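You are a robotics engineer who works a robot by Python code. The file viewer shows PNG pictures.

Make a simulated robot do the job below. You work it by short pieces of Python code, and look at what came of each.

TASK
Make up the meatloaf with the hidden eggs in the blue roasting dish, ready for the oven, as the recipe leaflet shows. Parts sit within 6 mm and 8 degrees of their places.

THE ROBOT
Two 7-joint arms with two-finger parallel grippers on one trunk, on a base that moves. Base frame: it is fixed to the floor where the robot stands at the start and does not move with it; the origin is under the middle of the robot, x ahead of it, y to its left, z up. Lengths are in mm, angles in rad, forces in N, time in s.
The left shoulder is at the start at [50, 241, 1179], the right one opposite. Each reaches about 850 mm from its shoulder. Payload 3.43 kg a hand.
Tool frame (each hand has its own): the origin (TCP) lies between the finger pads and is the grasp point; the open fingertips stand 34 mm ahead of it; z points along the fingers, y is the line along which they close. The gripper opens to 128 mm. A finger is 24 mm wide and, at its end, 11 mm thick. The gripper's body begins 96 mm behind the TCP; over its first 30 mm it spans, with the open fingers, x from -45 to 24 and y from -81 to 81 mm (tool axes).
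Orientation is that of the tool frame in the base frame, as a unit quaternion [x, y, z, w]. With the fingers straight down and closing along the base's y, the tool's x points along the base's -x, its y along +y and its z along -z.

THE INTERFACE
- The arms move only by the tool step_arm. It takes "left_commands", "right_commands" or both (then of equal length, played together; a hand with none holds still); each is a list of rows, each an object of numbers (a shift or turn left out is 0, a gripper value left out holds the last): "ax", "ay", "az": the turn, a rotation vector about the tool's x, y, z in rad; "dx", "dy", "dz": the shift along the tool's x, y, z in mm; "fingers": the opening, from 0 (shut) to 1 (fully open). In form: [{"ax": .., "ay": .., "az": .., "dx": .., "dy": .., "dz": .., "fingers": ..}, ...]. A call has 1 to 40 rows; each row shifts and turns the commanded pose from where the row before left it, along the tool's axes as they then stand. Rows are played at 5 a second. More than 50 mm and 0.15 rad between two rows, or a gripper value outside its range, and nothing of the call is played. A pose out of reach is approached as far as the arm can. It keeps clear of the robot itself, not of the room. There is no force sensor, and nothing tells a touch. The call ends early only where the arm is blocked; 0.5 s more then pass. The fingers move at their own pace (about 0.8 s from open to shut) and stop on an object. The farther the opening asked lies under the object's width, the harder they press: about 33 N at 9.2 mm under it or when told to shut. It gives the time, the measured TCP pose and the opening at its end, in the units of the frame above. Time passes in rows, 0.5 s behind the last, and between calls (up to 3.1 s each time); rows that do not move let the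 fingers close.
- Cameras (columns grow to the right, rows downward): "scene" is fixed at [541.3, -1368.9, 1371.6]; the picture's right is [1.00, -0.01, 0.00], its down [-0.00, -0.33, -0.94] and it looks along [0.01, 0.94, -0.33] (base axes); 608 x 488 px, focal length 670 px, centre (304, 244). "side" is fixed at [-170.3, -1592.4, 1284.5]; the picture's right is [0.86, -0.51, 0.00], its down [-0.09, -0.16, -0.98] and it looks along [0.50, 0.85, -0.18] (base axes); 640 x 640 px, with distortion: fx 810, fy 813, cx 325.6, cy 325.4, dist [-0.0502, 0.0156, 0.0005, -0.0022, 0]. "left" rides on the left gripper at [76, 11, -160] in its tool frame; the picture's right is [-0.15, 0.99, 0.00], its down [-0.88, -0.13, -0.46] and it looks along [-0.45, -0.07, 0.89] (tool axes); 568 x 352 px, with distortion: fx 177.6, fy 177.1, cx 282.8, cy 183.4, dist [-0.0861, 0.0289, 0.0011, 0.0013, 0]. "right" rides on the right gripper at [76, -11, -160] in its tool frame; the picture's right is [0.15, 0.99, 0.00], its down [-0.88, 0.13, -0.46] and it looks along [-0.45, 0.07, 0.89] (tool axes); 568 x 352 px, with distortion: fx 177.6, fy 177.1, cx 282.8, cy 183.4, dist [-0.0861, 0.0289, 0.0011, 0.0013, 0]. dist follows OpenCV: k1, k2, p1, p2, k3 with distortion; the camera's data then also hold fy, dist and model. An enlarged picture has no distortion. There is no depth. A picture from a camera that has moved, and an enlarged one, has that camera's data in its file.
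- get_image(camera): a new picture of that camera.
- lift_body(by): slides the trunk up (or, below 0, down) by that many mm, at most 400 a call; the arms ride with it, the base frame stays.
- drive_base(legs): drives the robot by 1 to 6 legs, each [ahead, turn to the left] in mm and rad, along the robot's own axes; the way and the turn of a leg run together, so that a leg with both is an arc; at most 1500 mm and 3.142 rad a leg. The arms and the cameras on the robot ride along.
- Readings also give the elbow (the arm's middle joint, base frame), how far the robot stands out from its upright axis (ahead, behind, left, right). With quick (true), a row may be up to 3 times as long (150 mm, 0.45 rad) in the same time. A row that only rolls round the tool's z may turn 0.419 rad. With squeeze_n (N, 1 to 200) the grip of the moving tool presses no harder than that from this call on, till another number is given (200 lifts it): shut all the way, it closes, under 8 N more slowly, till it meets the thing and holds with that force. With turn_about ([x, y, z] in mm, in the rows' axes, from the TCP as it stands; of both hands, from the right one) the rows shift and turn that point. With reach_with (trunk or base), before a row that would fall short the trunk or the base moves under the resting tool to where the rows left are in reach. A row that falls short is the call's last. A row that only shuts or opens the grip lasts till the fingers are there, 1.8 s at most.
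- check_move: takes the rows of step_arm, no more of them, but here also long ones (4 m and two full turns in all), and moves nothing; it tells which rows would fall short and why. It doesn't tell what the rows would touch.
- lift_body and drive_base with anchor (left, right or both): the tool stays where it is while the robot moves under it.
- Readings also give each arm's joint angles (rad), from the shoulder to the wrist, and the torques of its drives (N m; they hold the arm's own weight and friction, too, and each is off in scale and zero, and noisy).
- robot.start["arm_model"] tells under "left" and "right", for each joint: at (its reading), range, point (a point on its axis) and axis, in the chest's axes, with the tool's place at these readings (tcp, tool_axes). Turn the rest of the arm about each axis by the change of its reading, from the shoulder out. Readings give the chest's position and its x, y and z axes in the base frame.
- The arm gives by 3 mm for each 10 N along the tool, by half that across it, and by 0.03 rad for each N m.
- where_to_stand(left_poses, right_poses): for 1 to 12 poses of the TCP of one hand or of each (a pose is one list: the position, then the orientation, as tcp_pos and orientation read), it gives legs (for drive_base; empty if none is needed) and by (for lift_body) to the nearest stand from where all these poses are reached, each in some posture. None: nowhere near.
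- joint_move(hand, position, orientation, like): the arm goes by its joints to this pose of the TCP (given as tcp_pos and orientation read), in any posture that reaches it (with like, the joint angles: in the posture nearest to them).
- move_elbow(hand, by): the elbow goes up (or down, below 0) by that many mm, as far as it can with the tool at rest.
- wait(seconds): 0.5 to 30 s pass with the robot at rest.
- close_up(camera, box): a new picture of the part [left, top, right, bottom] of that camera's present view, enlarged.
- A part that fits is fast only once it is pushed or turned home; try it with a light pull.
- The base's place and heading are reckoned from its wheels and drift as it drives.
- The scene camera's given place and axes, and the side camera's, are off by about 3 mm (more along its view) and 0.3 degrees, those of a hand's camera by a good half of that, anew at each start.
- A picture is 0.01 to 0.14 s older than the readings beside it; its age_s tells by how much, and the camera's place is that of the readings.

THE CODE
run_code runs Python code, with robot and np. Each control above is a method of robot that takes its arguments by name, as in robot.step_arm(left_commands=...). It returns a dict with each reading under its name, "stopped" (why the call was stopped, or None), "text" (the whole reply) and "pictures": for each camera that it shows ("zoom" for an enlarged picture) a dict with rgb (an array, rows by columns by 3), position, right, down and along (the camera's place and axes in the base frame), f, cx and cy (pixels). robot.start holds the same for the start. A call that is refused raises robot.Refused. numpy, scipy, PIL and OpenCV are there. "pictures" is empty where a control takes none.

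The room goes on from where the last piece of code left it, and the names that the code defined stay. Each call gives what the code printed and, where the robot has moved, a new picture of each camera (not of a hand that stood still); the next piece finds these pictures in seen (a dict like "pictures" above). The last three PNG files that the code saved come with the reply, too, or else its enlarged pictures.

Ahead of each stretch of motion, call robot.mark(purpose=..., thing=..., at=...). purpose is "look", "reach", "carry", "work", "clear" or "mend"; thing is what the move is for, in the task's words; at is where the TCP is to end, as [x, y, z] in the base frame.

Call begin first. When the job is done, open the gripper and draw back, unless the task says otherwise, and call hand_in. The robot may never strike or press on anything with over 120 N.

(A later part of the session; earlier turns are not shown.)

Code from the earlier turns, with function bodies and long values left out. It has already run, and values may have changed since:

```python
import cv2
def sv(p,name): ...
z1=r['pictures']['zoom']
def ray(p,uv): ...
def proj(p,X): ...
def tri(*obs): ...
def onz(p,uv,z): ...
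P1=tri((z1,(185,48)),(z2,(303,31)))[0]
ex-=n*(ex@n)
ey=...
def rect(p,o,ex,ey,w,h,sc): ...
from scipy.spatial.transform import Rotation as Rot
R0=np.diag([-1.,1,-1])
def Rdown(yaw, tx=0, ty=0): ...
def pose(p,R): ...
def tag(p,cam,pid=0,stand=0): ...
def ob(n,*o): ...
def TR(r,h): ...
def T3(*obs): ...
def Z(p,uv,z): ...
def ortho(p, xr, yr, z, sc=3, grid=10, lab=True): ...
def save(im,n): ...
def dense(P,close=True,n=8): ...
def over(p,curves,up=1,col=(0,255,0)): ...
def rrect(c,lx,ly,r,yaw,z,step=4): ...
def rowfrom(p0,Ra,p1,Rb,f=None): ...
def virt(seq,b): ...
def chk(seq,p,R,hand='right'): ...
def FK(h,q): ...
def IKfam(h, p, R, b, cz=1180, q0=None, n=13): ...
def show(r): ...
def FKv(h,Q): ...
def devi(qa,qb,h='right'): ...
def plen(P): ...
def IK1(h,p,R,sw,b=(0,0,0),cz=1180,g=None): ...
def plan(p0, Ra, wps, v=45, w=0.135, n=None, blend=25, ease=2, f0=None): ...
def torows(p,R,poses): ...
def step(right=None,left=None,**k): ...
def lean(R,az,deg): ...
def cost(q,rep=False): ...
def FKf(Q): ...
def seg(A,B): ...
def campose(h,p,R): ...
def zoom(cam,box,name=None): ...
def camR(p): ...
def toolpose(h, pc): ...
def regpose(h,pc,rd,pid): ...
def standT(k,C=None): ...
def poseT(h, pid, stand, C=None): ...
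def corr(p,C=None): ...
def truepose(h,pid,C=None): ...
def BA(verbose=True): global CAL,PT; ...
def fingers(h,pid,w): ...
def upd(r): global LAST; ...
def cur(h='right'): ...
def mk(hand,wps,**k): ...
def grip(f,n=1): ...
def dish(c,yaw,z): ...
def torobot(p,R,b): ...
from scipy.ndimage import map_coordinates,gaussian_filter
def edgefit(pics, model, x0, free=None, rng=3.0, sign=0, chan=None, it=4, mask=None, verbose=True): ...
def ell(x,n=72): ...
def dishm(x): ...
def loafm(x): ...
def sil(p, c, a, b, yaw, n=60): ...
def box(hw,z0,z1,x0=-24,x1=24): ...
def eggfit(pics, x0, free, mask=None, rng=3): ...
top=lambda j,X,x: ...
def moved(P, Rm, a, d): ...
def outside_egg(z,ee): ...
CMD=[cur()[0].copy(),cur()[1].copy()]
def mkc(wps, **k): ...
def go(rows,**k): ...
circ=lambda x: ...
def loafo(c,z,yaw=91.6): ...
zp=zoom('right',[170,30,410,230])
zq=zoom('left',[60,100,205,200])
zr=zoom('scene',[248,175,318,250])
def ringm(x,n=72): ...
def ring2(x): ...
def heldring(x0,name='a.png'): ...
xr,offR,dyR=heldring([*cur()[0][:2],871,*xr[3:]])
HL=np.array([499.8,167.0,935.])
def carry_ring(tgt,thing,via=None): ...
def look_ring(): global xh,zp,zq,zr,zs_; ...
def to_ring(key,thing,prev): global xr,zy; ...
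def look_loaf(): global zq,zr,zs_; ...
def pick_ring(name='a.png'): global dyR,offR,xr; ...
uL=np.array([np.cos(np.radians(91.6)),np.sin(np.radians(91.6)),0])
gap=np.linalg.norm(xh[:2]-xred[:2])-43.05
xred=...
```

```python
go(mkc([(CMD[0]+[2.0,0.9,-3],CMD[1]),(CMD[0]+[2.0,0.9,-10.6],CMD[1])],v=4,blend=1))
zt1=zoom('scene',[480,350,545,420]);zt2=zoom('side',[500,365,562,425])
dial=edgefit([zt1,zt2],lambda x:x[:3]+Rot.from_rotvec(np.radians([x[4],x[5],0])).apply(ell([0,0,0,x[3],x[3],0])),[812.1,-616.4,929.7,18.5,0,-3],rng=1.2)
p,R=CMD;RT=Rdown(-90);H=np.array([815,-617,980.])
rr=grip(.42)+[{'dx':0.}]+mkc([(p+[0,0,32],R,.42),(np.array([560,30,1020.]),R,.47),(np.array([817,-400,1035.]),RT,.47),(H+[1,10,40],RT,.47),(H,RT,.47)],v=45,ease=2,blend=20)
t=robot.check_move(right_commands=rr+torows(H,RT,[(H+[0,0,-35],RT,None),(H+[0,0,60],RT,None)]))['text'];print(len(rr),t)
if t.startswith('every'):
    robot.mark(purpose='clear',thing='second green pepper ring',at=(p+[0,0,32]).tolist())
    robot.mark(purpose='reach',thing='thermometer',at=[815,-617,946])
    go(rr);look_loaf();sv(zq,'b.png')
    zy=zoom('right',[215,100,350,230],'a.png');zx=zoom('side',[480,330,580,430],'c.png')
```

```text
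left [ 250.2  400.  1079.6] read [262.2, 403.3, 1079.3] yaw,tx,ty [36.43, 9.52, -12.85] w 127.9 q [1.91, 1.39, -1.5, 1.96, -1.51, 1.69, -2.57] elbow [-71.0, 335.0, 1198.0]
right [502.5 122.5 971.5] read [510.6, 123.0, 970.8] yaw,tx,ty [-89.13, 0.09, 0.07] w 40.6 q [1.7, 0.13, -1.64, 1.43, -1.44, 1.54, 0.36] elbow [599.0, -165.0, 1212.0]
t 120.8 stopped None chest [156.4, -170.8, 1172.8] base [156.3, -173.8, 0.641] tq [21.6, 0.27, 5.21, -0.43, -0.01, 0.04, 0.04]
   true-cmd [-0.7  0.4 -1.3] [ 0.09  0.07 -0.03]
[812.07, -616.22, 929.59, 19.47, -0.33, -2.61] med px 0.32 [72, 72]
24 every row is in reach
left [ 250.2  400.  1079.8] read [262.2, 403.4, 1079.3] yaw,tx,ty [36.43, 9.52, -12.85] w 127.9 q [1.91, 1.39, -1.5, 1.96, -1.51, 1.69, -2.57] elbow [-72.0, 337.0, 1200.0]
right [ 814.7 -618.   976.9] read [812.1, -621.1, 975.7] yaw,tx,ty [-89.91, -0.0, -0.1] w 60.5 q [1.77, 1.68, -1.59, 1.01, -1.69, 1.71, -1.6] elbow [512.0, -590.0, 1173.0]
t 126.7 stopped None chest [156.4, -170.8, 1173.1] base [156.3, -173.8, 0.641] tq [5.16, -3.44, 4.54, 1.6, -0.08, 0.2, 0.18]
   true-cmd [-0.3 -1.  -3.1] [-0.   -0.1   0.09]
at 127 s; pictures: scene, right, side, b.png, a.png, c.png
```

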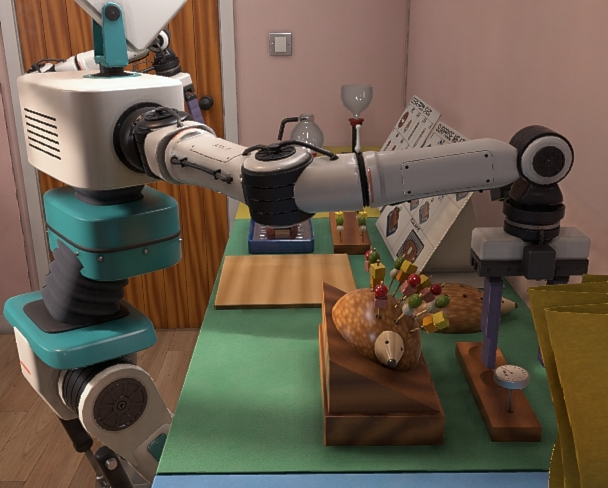

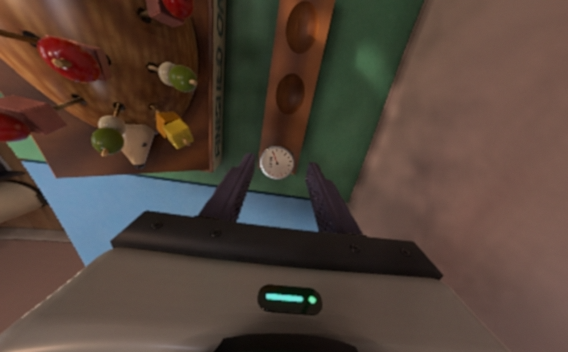

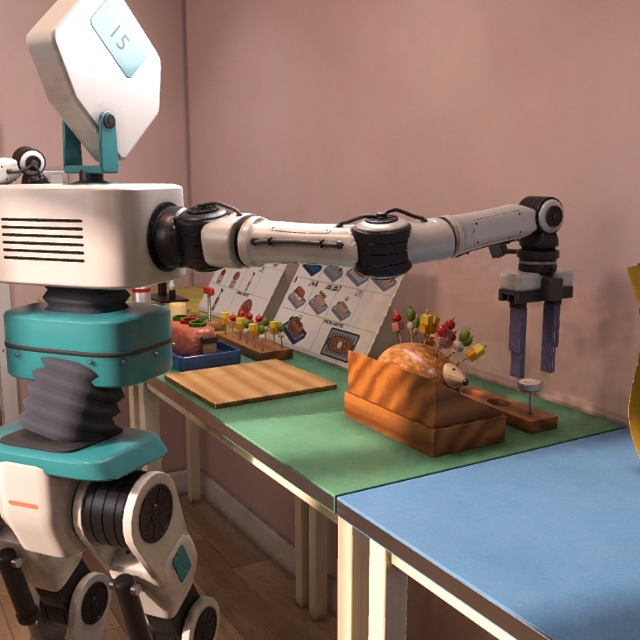

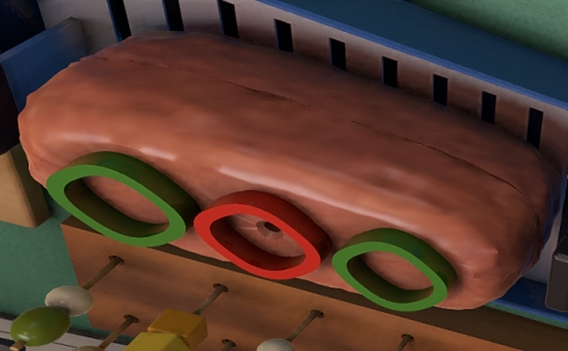

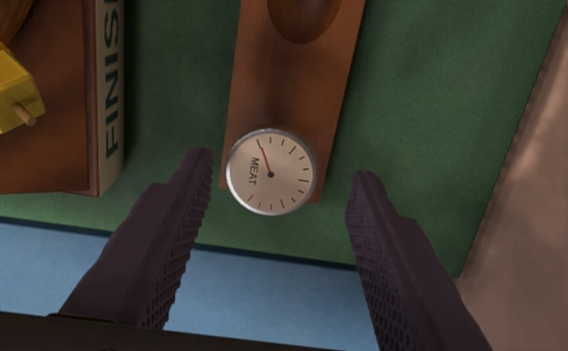

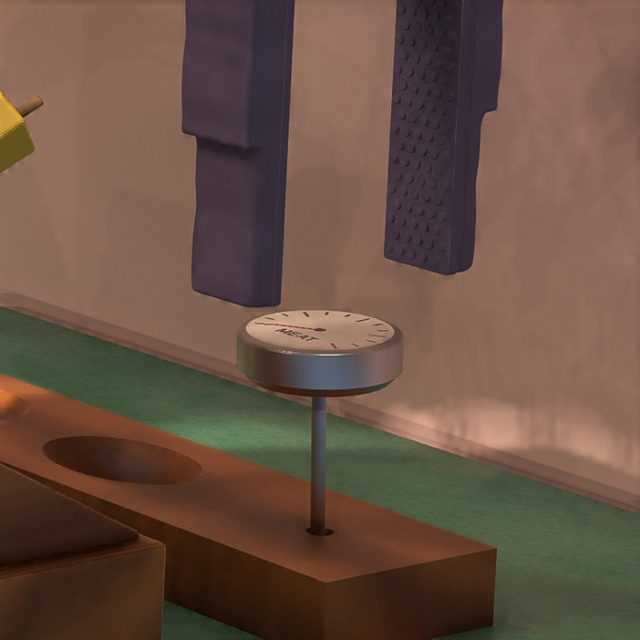

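```python
dialm=lambda x:x[:3]+Rot.from_rotvec(np.radians([x[4],x[5],0])).apply(ell([0,0,0,x[3],x[3],0]))
d2=edgefit([zy],dialm,[*Z(zy,(270,174),930)[:2],930,*dial[3:]],free=[0,1,2],rng=1.0);print(Z(zy,(270,174),d2[2]))
p,R=cur();c=Z(zy,(270,174),930.3);e=p-CMD[0]
G=np.array([c[0]+2.6-.6*e[0],c[1]-.6*e[1],946-.8*e[2]]);print(c,G)
r=go(mkc([(G+[0,0,16],RT),(G,RT)],v=9,blend=4)+grip(0),squeeze_n=20)
zy=zoom('right',[230,110,340,215],'a.png');zt1=zoom('scene',[475,350,545,425],'b.png');zt2=zoom('side',[498,355,568,425],'c.png')
```

```text
[809.28, -616.42, 938.62, 19.47, -0.33, -2.61] med px 0.4 [69]
[ 809.4 -615.5  938.6]
[ 809.6 -618.6  930.3] [ 812.35788009 -617.98765496  948.46345784]
left [ 250.2  400.  1079.7] read [262.1, 403.3, 1079.3] yaw,tx,ty [36.42, 9.52, -12.85] w 127.9 q [1.91, 1.39, -1.5, 1.96, -1.51, 1.69, -2.57] elbow [-72.0, 337.0, 1200.0]
right [ 812.1 -617.3  947.8] read [810.4, -621.1, 946.1] yaw,tx,ty [-89.93, -0.02, -0.04] w 42.7 q [1.72, 1.7, -1.65, 1.03, -1.62, 1.62, -1.58] elbow [508.0, -592.0, 1168.0]
t 129.4 stopped None chest [156.4, -170.8, 1173.1] base [156.3, -173.8, 0.641] tq [5.56, -2.33, 4.36, 0.95, 0.04, 0.13, 0.14]
   true-cmd [-0.2  0.7 -0.6] [-0.02 -0.04  0.07]
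at 129 s; pictures: scene, right, side, a.png, b.png, c.png
```

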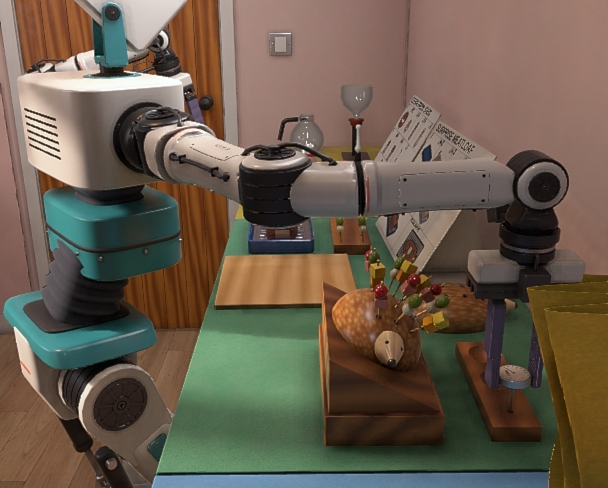

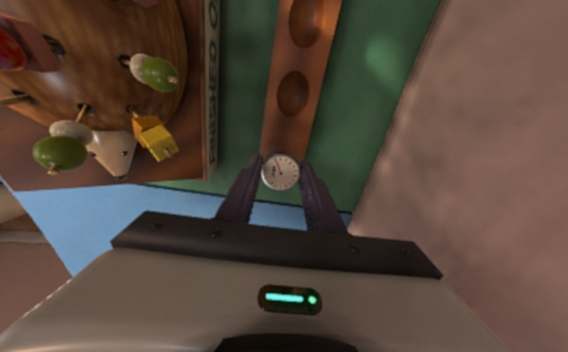

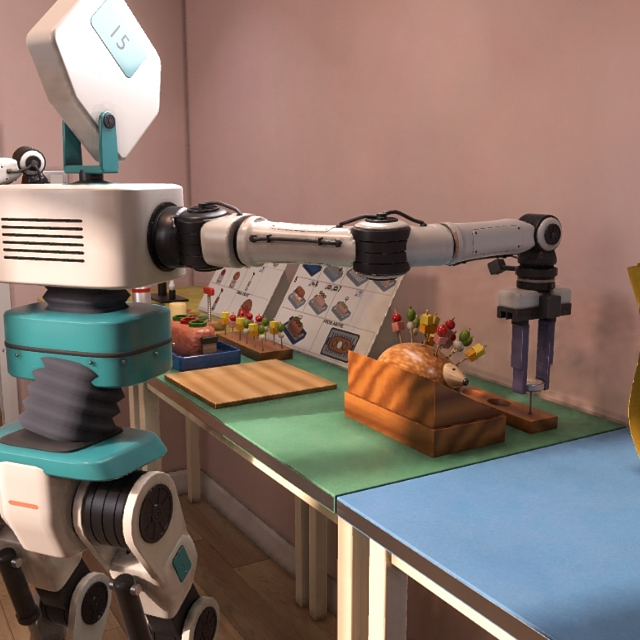

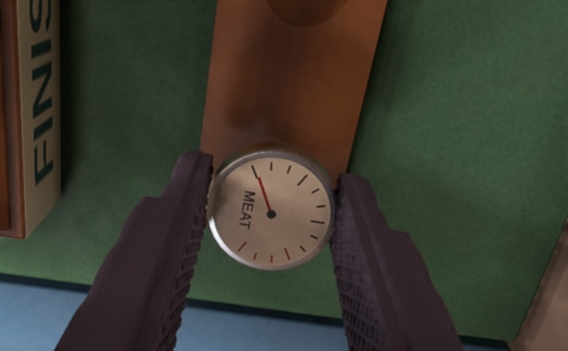

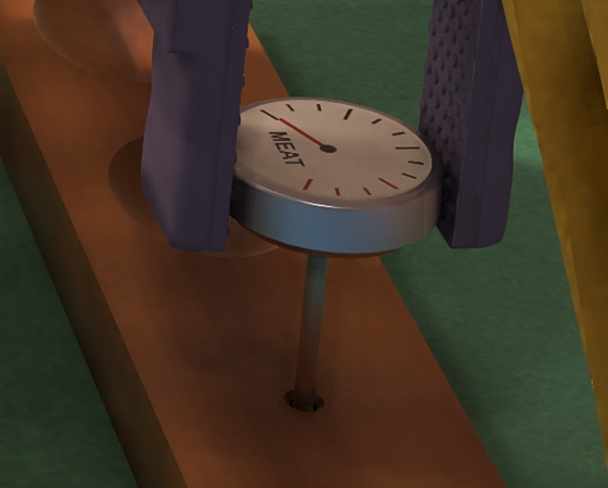

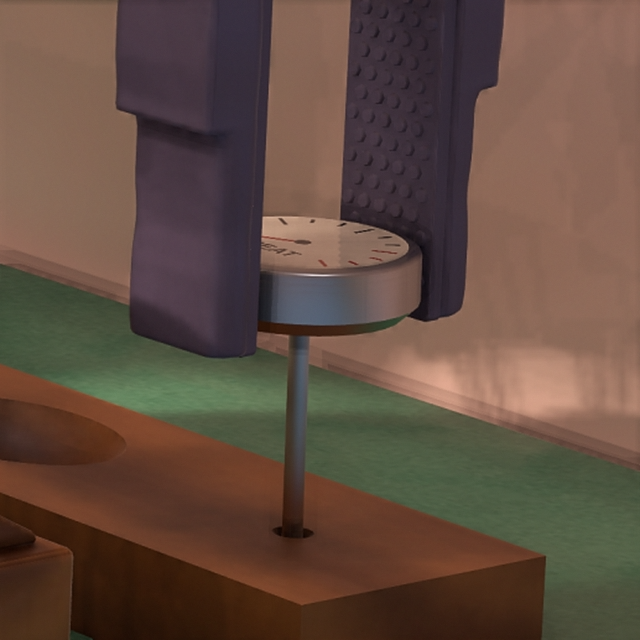

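```python
robot.mark(purpose='carry',thing='thermometer',at=[499.8,167,1000])
r=go(mkc([(CMD[0]+[0,0,50],RT)],v=11))
zt1=zoom('scene',[480,315,550,405],'b.png');zt2=zoom('side',[490,325,575,410],'c.png');zy=zoom('right',[230,110,340,215],'a.png')
```

```text
left [ 250.2  399.9 1079.8] read [262.2, 403.2, 1079.4] yaw,tx,ty [36.42, 9.53, -12.85] w 127.9 q [1.91, 1.39, -1.5, 1.96, -1.51, 1.69, -2.57] elbow [-72.0, 337.0, 1200.0]
right [ 810.7 -618.7  996.3] read [809.7, -620.4, 995.0] yaw,tx,ty [-89.91, 0.02, 0.03] w 42.6 q [1.76, 1.68, -1.5, 1.02, -1.72, 1.78, -1.59] elbow [517.0, -590.0, 1175.0]
t 131.1 stopped None chest [156.4, -170.9, 1173.1] base [156.3, -173.8, 0.641] tq [5.85, -3.31, 4.27, 1.57, -0.05, 0.23, 0.11]
   true-cmd [-1.7 -0.7 -2.2] [0.02 0.03 0.09]
at 131 s; pictures: scene, right, side, b.png, c.png, a.png
```

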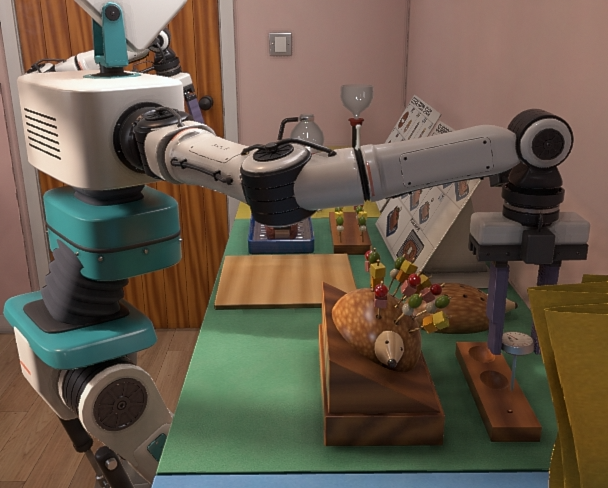

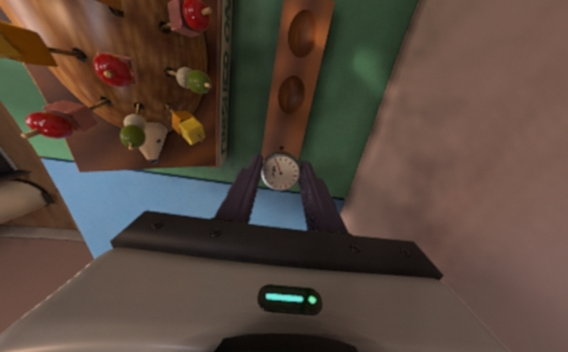

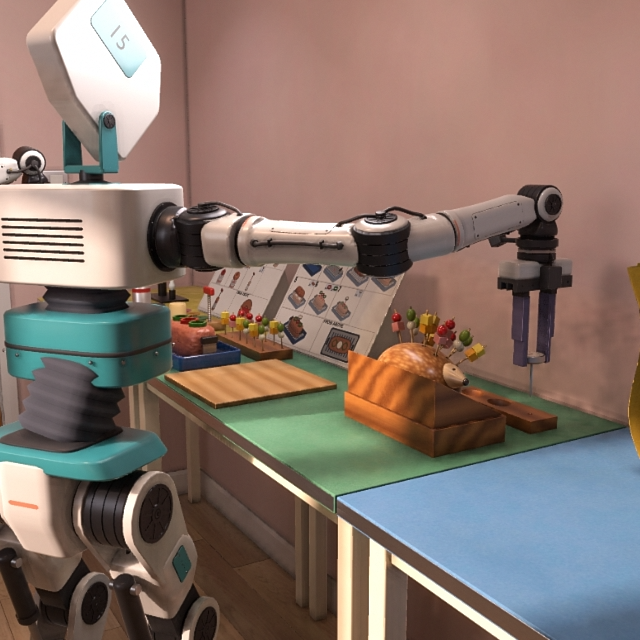

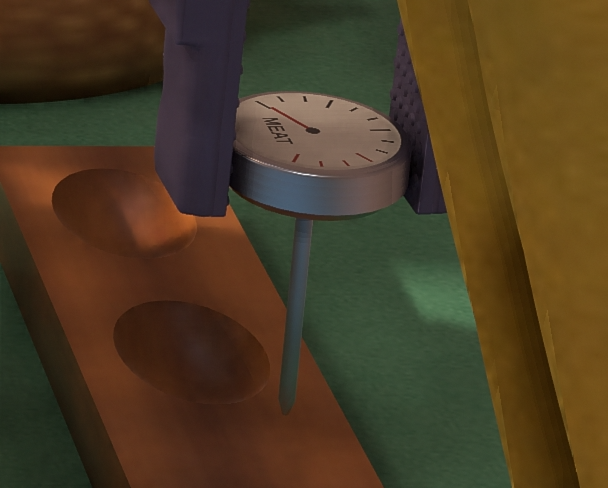

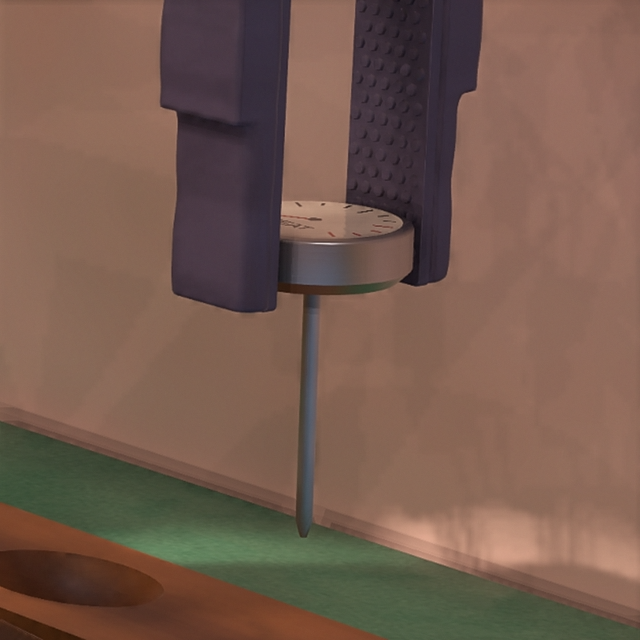

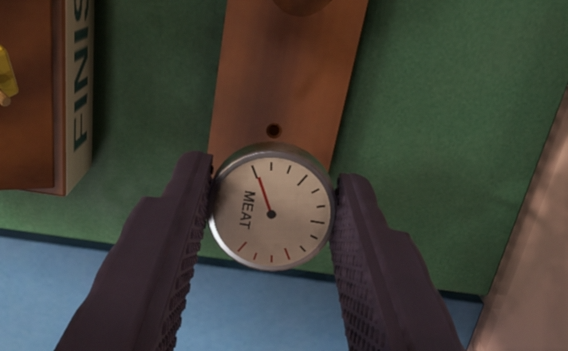

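```python
dc=T3((zt1,(313,130)),(zt2,(316,217)));tp=T3((zt1,(286,414)),(zt2,(303,537)));print(dc,tp,tp[0]-dc[0])
p,R=cur();dh=Z(zy,(271,214),p[2]-17.6);print('dial by hand cam',dh-p)
stem=R.T@(tp[0]-dc[0]);offD=R.T@(dh-p);offS=offD+stem;print(offD,stem,offS)
# hand posture that makes the stem upright
Rt=Rot.align_vectors([[0,0,-1.]],[Rdown(-88.4)@stem])[0].as_matrix()@Rdown(-88.4);print(np.round(Rot.from_matrix(Rt@R0.T).as_euler('zxy',degrees=True),2))
TI=np.array([HL[0],HL[1],951.])-Rt@offS;print(TI)
P0=CMD[0].copy()
rr=mkc([(P0+[3,30,45],RT),(np.array([815,-400,1070.]),RT),(np.array([TI[0]+15,TI[1]-35,1072]),Rt),(TI+[0,0,20],Rt),(TI+[0,0,2],Rt)],v=42,ease=3,blend=14)
t=robot.check_move(right_commands=rr+torows(TI+[0,0,2],Rt,[(TI+[0,0,-55],Rt,None)]))['text'];print(len(rr),t)
if t.startswith('every'):
    go(rr)
    zp=zoom('right',[235,100,335,215],'a.png');zq=zoom('left',[75,145,165,205]);zr=zoom('scene',[252,158,312,218]);zs_=zoom('side',[160,275,230,345])
    save(cv2.resize(zq['rgb'].astype(np.uint8),None,fx=2,fy=2,interpolation=cv2.INTER_CUBIC),'b.png')
    save(np.hstack([np.pad(zr['rgb'].astype(np.uint8),((0,152),(0,0),(0,0))),zs_['rgb'].astype(np.uint8)]),'c.png')
```

```text
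(array([ 813.5, -616.3,  978.3]), array([0., 0.])) (array([ 814.8, -615.8,  902.2]), array([0., 0.])) [  1.3   0.5 -76.1]
dial by hand cam [ -0.19235074  -0.59662997 -17.56526335]
[-0.60304785 -0.18424512 17.56513108] [ 0.46879096  1.34003093 76.09950428] [-0.1342569   1.15578581 93.66463536]
[-88.4   -0.38   1.  ]
[ 500.27338262  167.72471314 1044.6678626 ]
25 every row is in reach
left [ 250.3  400.  1079.8] read [262.2, 403.3, 1079.3] yaw,tx,ty [36.41, 9.52, -12.85] w 127.9 q [1.92, 1.39, -1.52, 1.96, -1.51, 1.68, -2.57] elbow [-72.0, 337.0, 1200.0]
right [ 499.9  167.1 1046.1] read [506.9, 167.8, 1045.7] yaw,tx,ty [-88.07, -0.45, 0.74] w 42.6 q [1.8, -0.05, -1.55, 1.09, -1.36, 1.69, 0.21] elbow [560.0, -124.0, 1244.0]
t 136.5 stopped None chest [156.4, -170.8, 1172.7] base [156.3, -173.8, 0.641] tq [22.18, 0.63, 4.73, -1.85, 0.06, 0.16, 0.09]
   true-cmd [-0.3 -0.7 -0.5] [-0.07 -0.25  0.33]
at 137 s; pictures: scene, right, side, a.png, b.png, c.png
```

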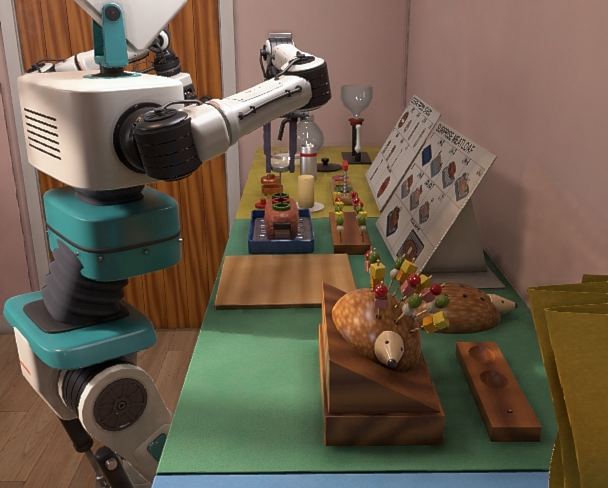

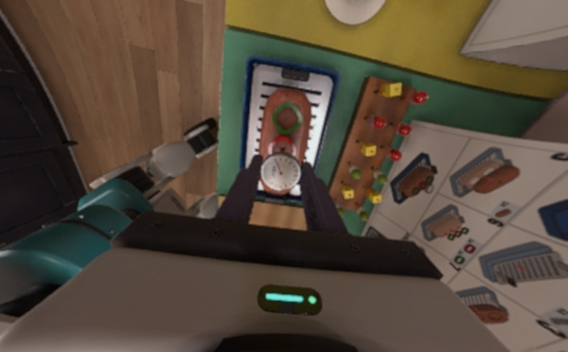

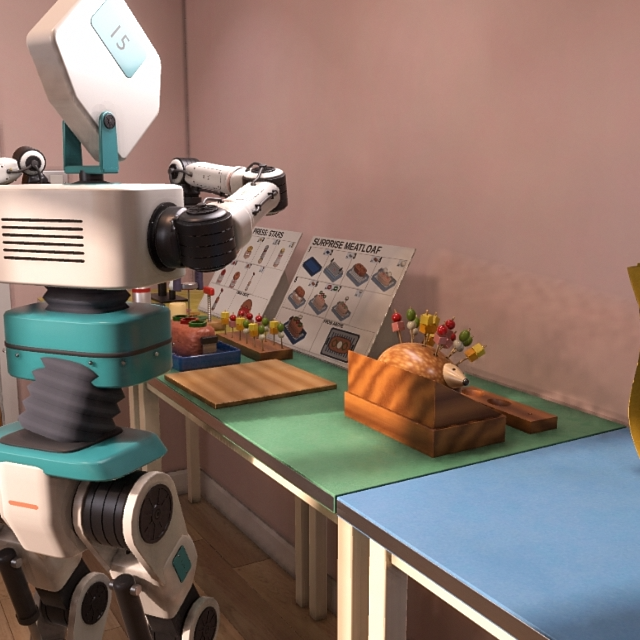

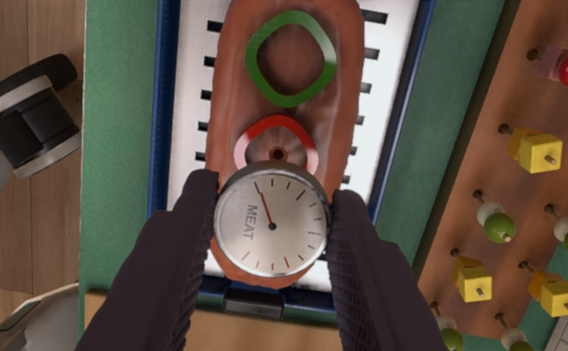

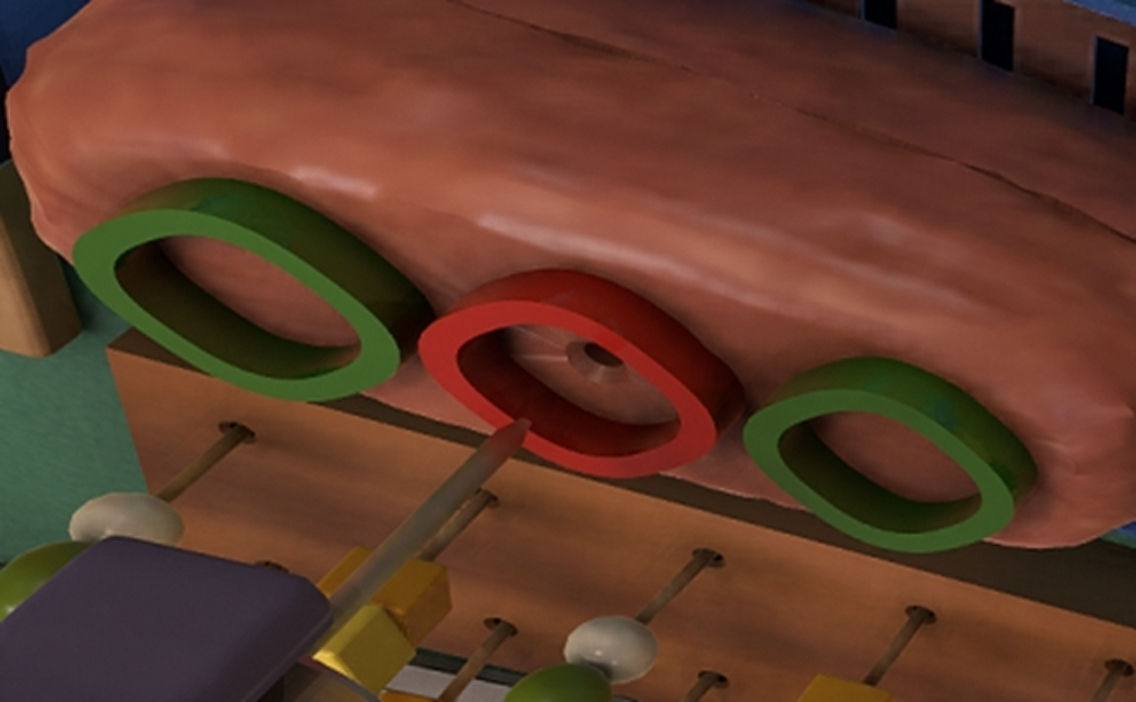

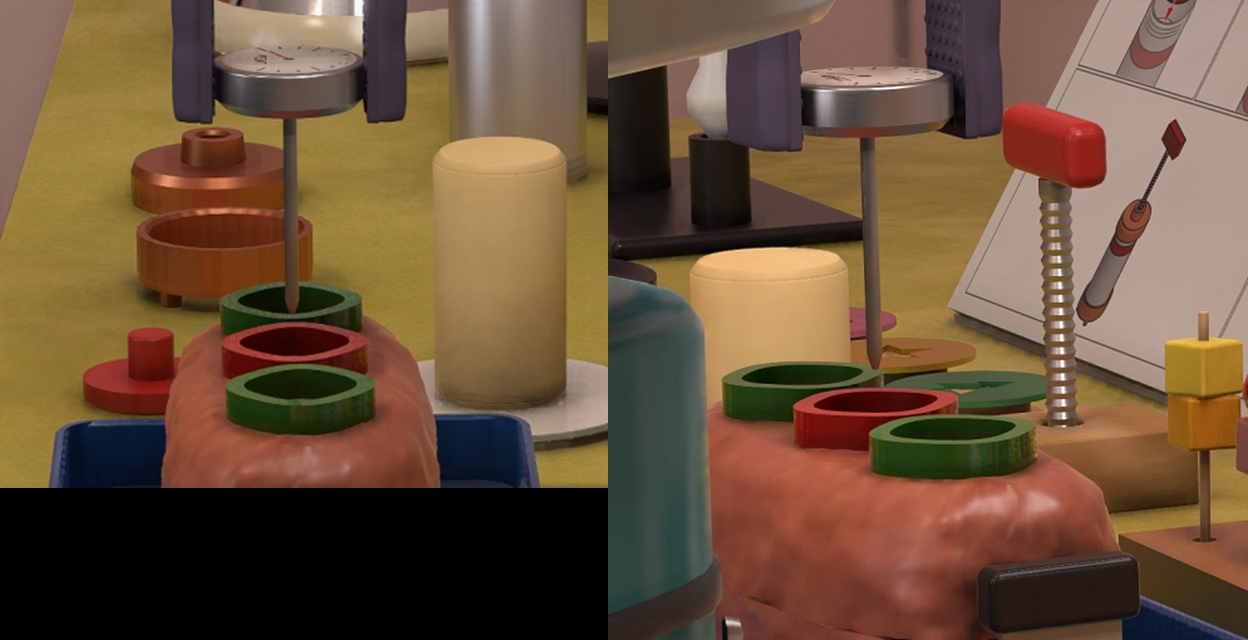

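```python
tip=T3((zq,(263.7,209.7)),(zr,(292,313)),(zs_,(268,370)));print('tip',tip,T3((zq,(263.7,209.7)),(zr,(292,313))))
rc=T3((zq,(284,194)),(zr,(295,343)),(zs_,(268,402)));print('red top centre',rc)
print('hole left ray',Z(zq,(298.3,178.3),rc[0][2]-9),'hand',Z(zp,(277,154),935))
xl=edgefit([zq,zr],ring2,[*rc[0],1.6,20.7,.04,15.47,.04],free=[0,1,2,3],rng=1.0)
hl=edgefit([zq],circ,[*Z(zq,(298.3,178.3),xl[2]-9),4.8],free=[0,1],rng=.8)
p,R=cur();print('model tip',p+R@offS,'dial',T3((zr,(288,60)),(zs_,(264,77))))
zi=zoom('side',[285,318,312,345])
zfin=rect(z1,P1,ex,ey,430,360,2.4)
zf_=zoom('side',[275,308,315,348],'b.png')
save(over(zq,[ring2(xl),circ(hl),np.linspace(tip[0],tip[0]-[0,0,20],11)],2),'a.png')
```

```text
tip (array([498.1, 166.3, 952.4]), array([1.4, 0.3, 1.1])) (array([498.4, 166.1, 952.9]), array([0.8, 0.8]))
red top centre (array([498.4, 167.2, 943.5]), array([1.3, 0.6, 1. ]))
hole left ray [501.4 165.6 934.5] hand [500.3 165.9 935. ]
[498.3, 166.22, 943.79, 2.87, 20.7, 0.04, 15.47, 0.04] med px 0.38 [48, 143]
[502.44, 165.64, 934.8, 4.8] med px 0.4 [36]
model tip [499.8914756  166.21445479 952.47230075] dial (array([ 498. ,  164.1, 1027.4]), array([0.3, 0.3]))
at 137 s; pictures: b.png, a.png
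```

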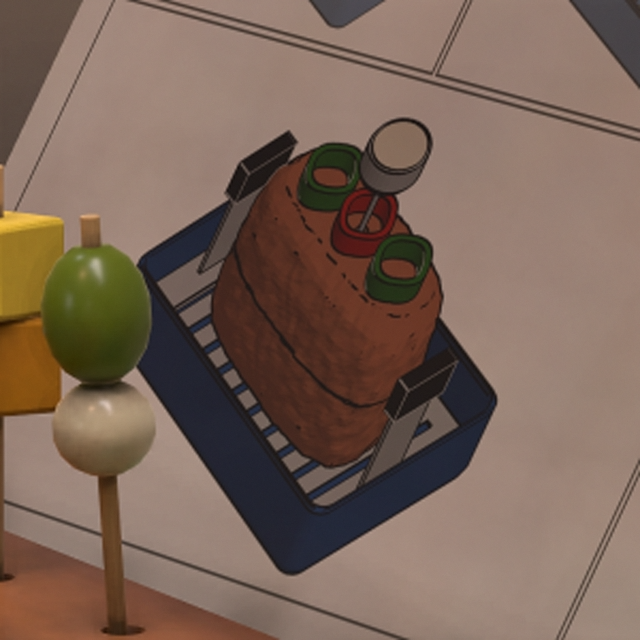

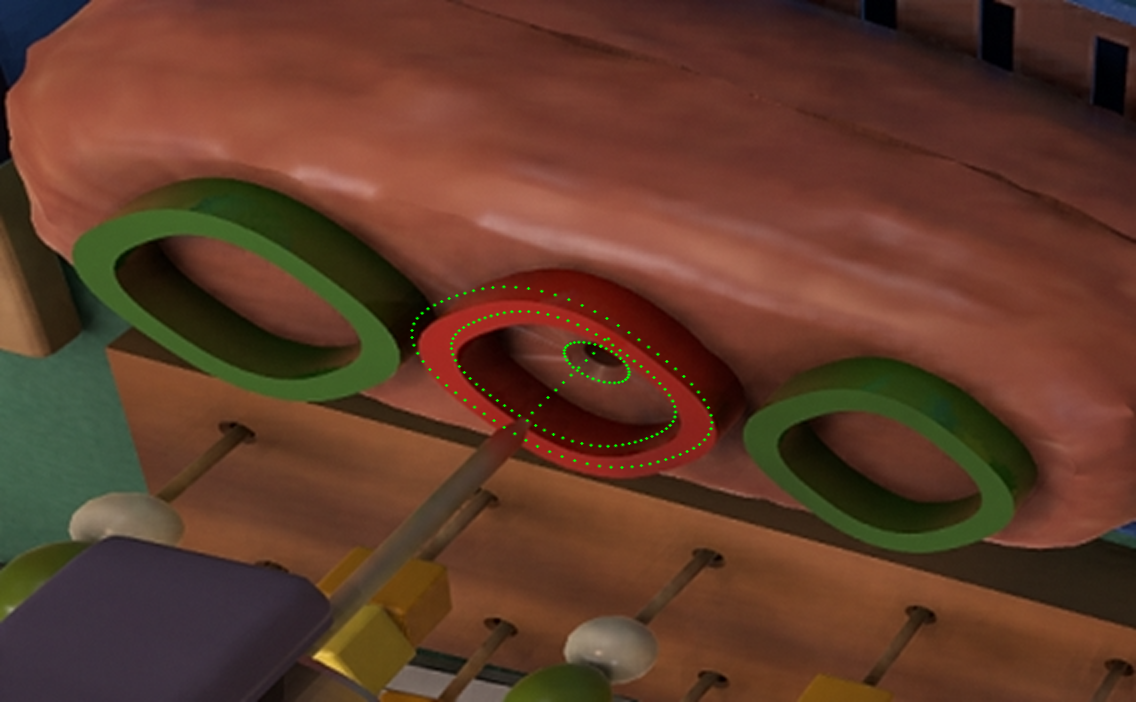

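```python
robot.mark(purpose='work',thing='thermometer',at=[500.8,167.5,996])
go(mkc([(CMD[0]+[.9,0,-6],CMD[1]),(CMD[0]+[.9,0,-20],CMD[1])],v=5,blend=2))
def look_t():
    global zp,zq,zr,zs_
    zp=zoom('right',[235,100,335,215]);zq=zoom('left',[85,150,165,205]);zr=zoom('scene',[252,162,312,222]);zs_=zoom('side',[160,280,230,350])
    save(cv2.resize(zq['rgb'].astype(np.uint8),None,fx=2,fy=2,interpolation=cv2.INTER_CUBIC),'b.png')
    save(np.hstack([np.pad(zr['rgb'].astype(np.uint8),((0,152),(0,0),(0,0))),zs_['rgb'].astype(np.uint8)]),'c.png');sv(zp,'a.png')
look_t();p,R=cur();print('model tip',p+R@offS)
```

```text
left [ 250.3  400.  1079.8] read [262.3, 403.3, 1079.3] yaw,tx,ty [36.42, 9.52, -12.85] w 127.9 q [1.92, 1.39, -1.52, 1.96, -1.51, 1.68, -2.57] elbow [-72.0, 337.0, 1200.0]
right [ 500.   168.  1024.6] read [507.6, 169.2, 1024.9] yaw,tx,ty [-88.19, -0.49, 0.47] w 42.6 q [1.76, -0.05, -1.57, 1.12, -1.38, 1.66, 0.22] elbow [562.0, -123.0, 1236.0]
t 138.1 stopped None chest [156.5, -170.8, 1172.7] base [156.3, -173.8, 0.641] tq [21.67, 0.24, 4.56, -0.46, 0.4, 0.0, 0.13]
   true-cmd [-1.1  0.3 -2. ] [-0.1  -0.52  0.22]
model tip [500.41439325 167.12386163 930.97780097]
at 138 s; pictures: scene, right, side, b.png, c.png, a.png
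```

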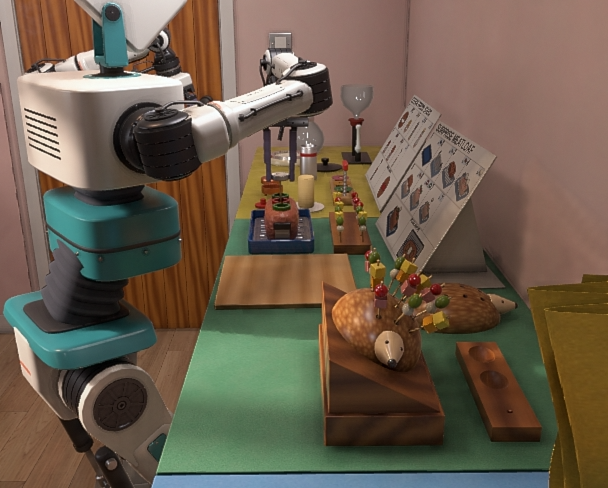

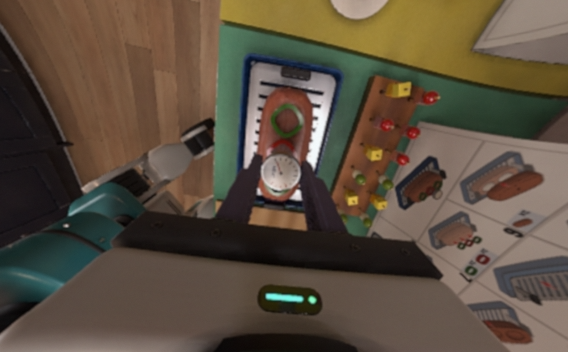

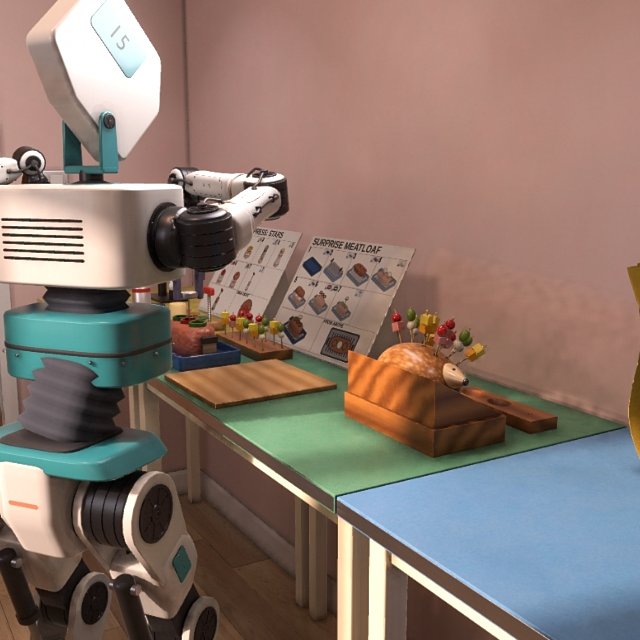

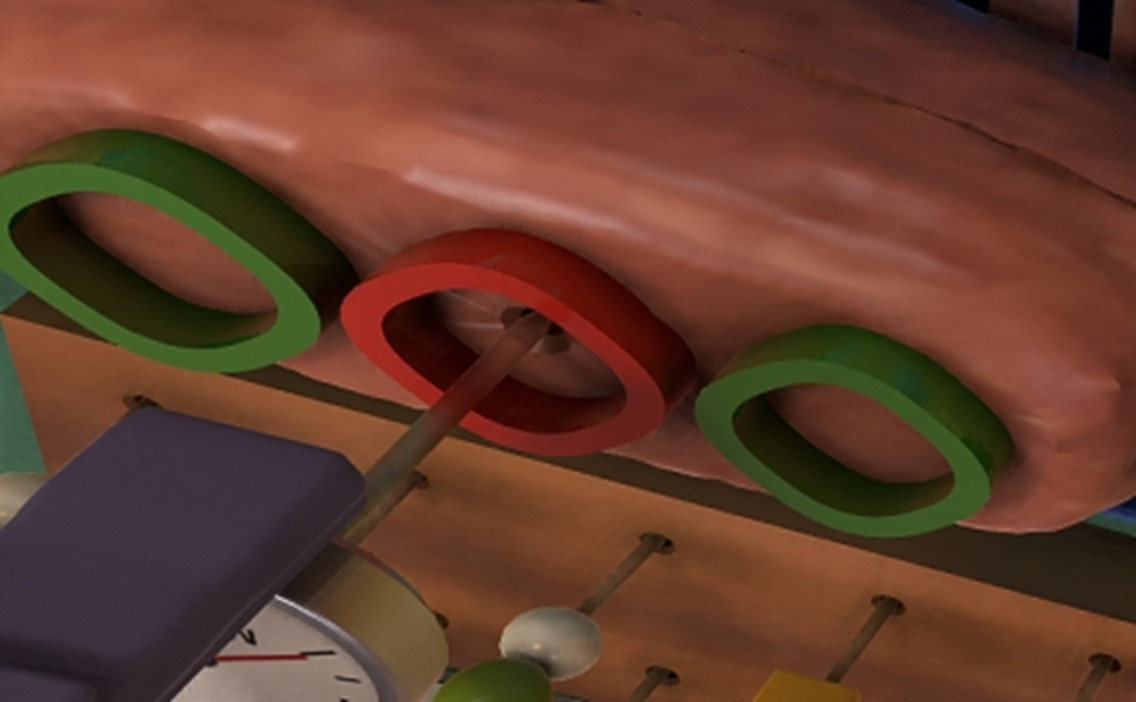

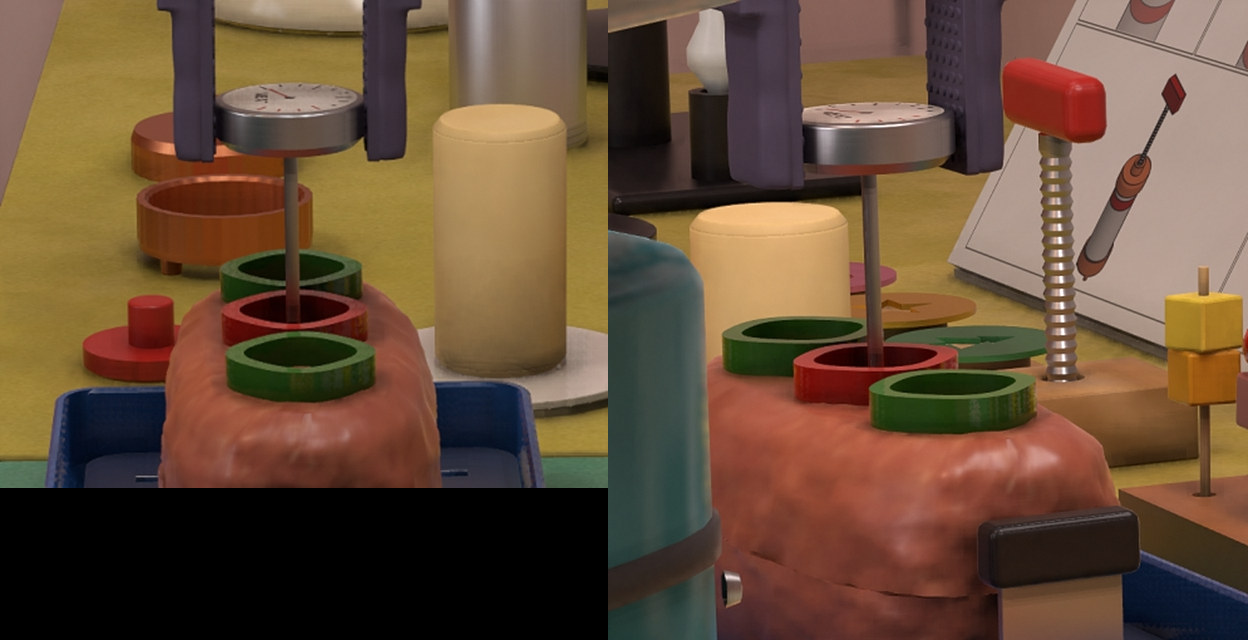

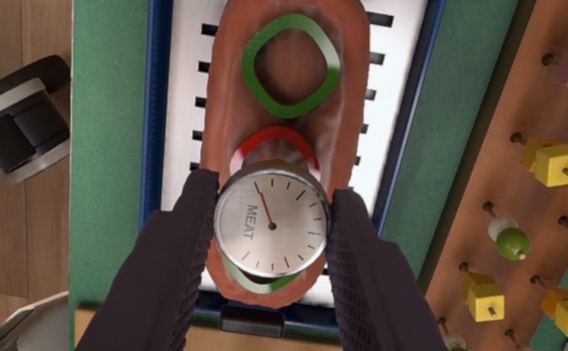

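```python
go(mkc([(CMD[0]+[.5,0,-28],CMD[1])],v=5))
look_t();p,R=cur();print('model tip',p+R@offS)
def dial_in_hand():
    g=gaussian_filter(zp['rgb'].astype(float).sum(-1),2)[205:250,255:290];v,u=np.unravel_index(g.argmin(),g.shape);return u+255,v+205
print('dial pivot px',dial_in_hand())
```

```text
left [ 250.1  400.  1079.7] read [262.0, 403.3, 1079.3] yaw,tx,ty [36.42, 9.53, -12.87] w 127.9 q [1.92, 1.39, -1.52, 1.96, -1.51, 1.68, -2.57] elbow [-72.0, 337.0, 1200.0]
right [498.8 167.5 998.1] read [507.1, 168.6, 996.1] yaw,tx,ty [-88.1, -0.13, 0.86] w 42.6 q [1.72, -0.04, -1.59, 1.15, -1.41, 1.61, 0.24] elbow [566.0, -128.0, 1218.0]
t 140.1 stopped None chest [156.2, -170.8, 1172.8] base [156.3, -173.8, 0.641] tq [20.17, 0.44, 3.83, -0.88, 0.19, 0.45, 0.07]
   true-cmd [-2.9 -0.2 -0.6] [ 0.25 -0.14  0.3 ]
model tip [498.53763441 167.20638413 904.42181823]
dial pivot px (np.int64(273), np.int64(226))
at 140 s; pictures: scene, right, side, b.png, c.png, a.png
```

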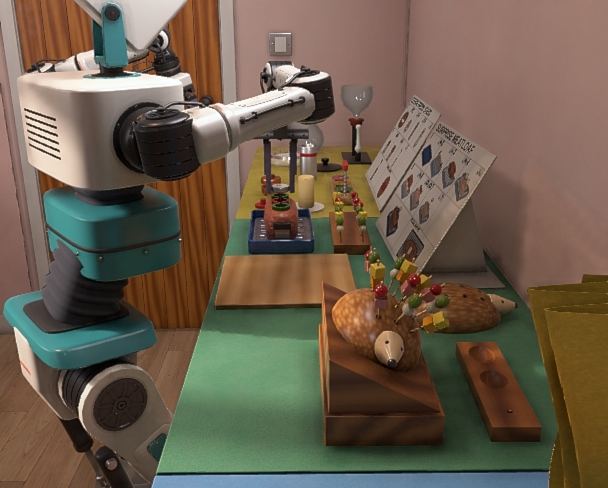

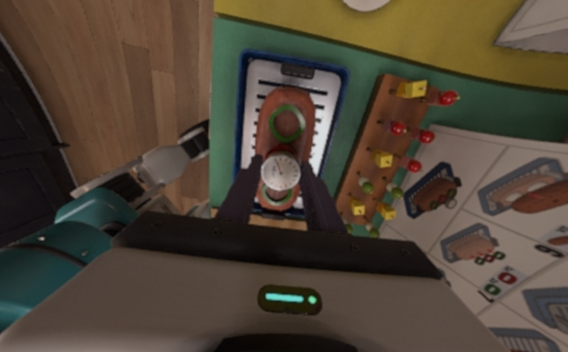

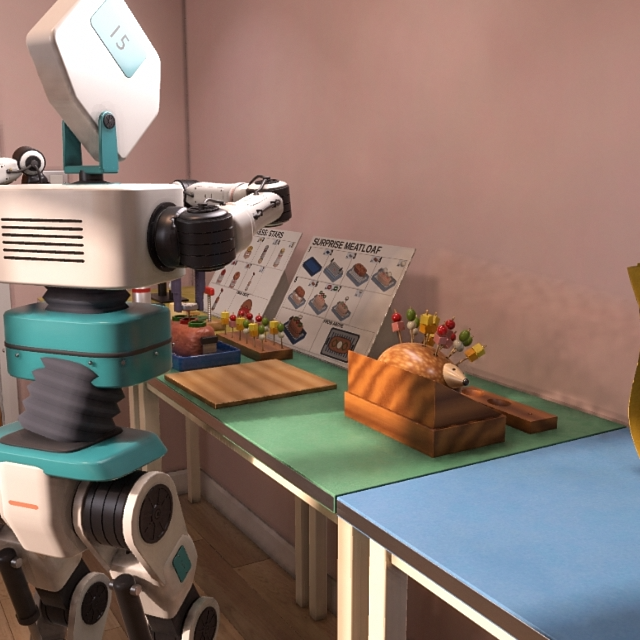

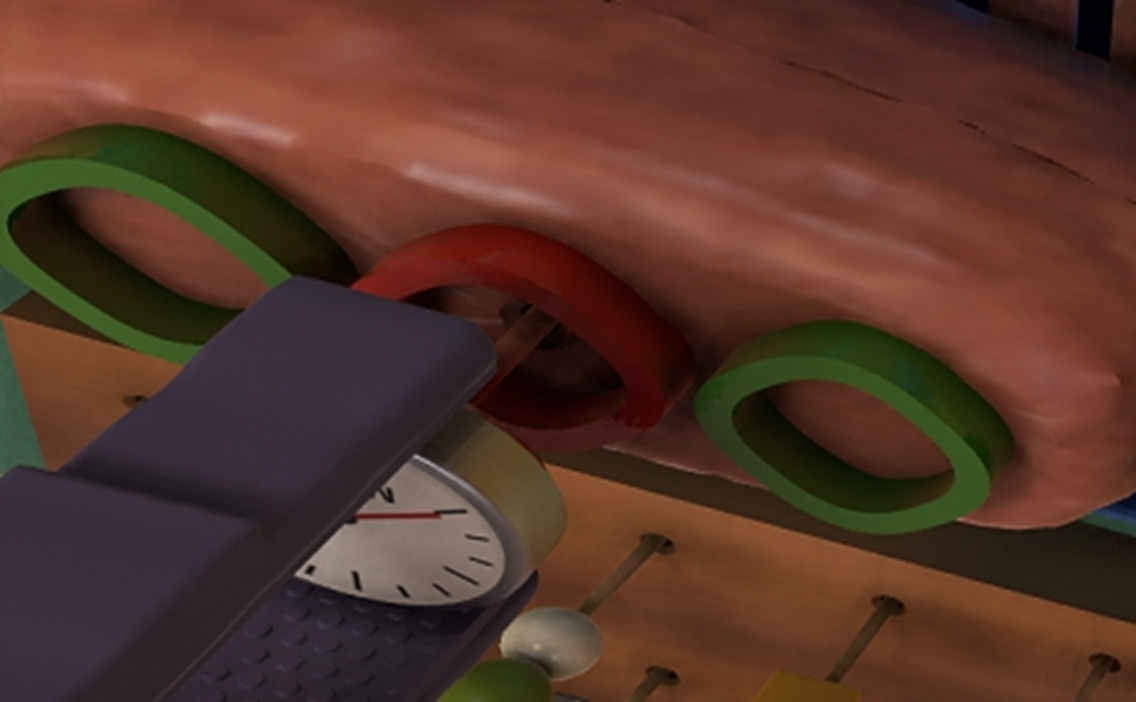

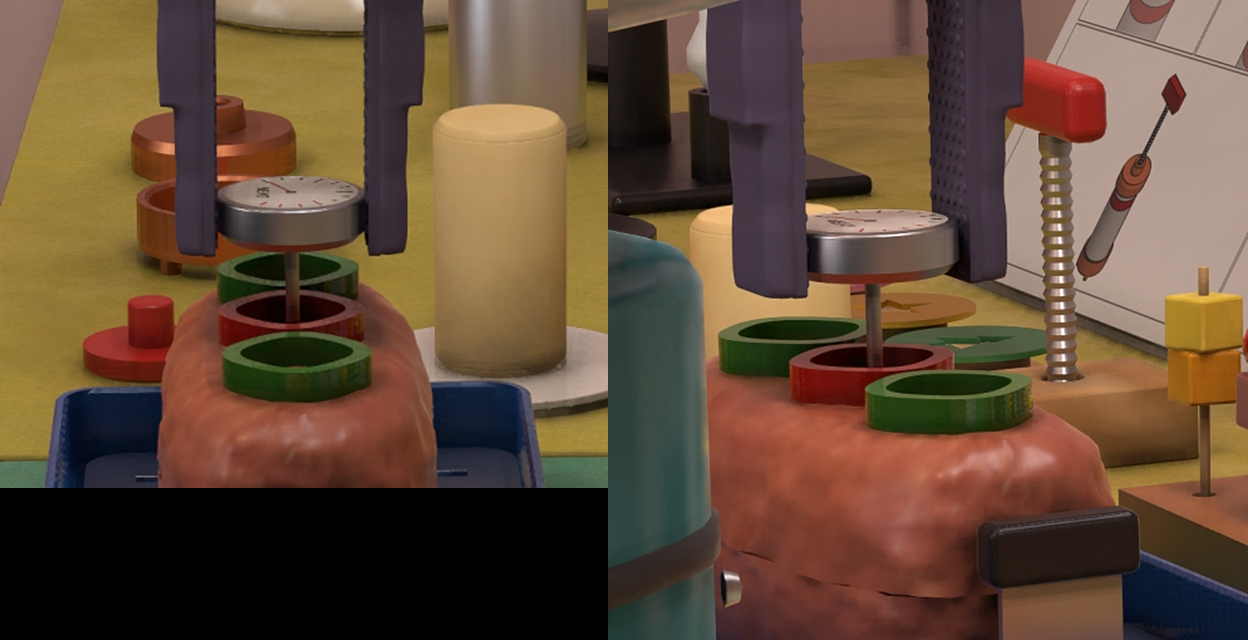

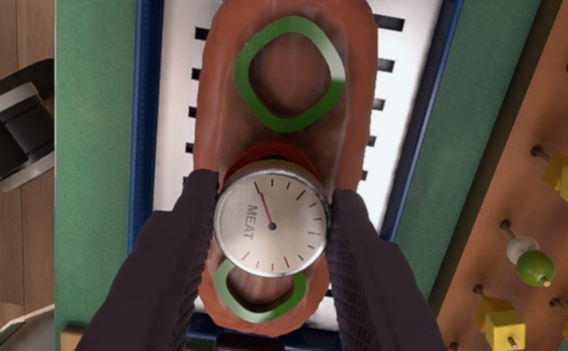

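```python
print(CMD)
print(cur())
look_t()
```

```text
[array([501.67338262, 167.72471314, 998.6678626 ]), array([[-0.02797531,  0.99945669, -0.01742703],
       [ 0.99958964,  0.02786311, -0.00664835],
       [-0.00615916, -0.01760587, -0.99982603]])]
(array([498.78151605, 167.52146418, 998.09283312]), array([[-0.03316056,  0.99933773, -0.01498275],
       [ 0.99944834,  0.03312915, -0.00234013],
       [-0.00184221, -0.01505209, -0.99988501]]))
at 140 s; pictures: b.png, c.png, a.png
```

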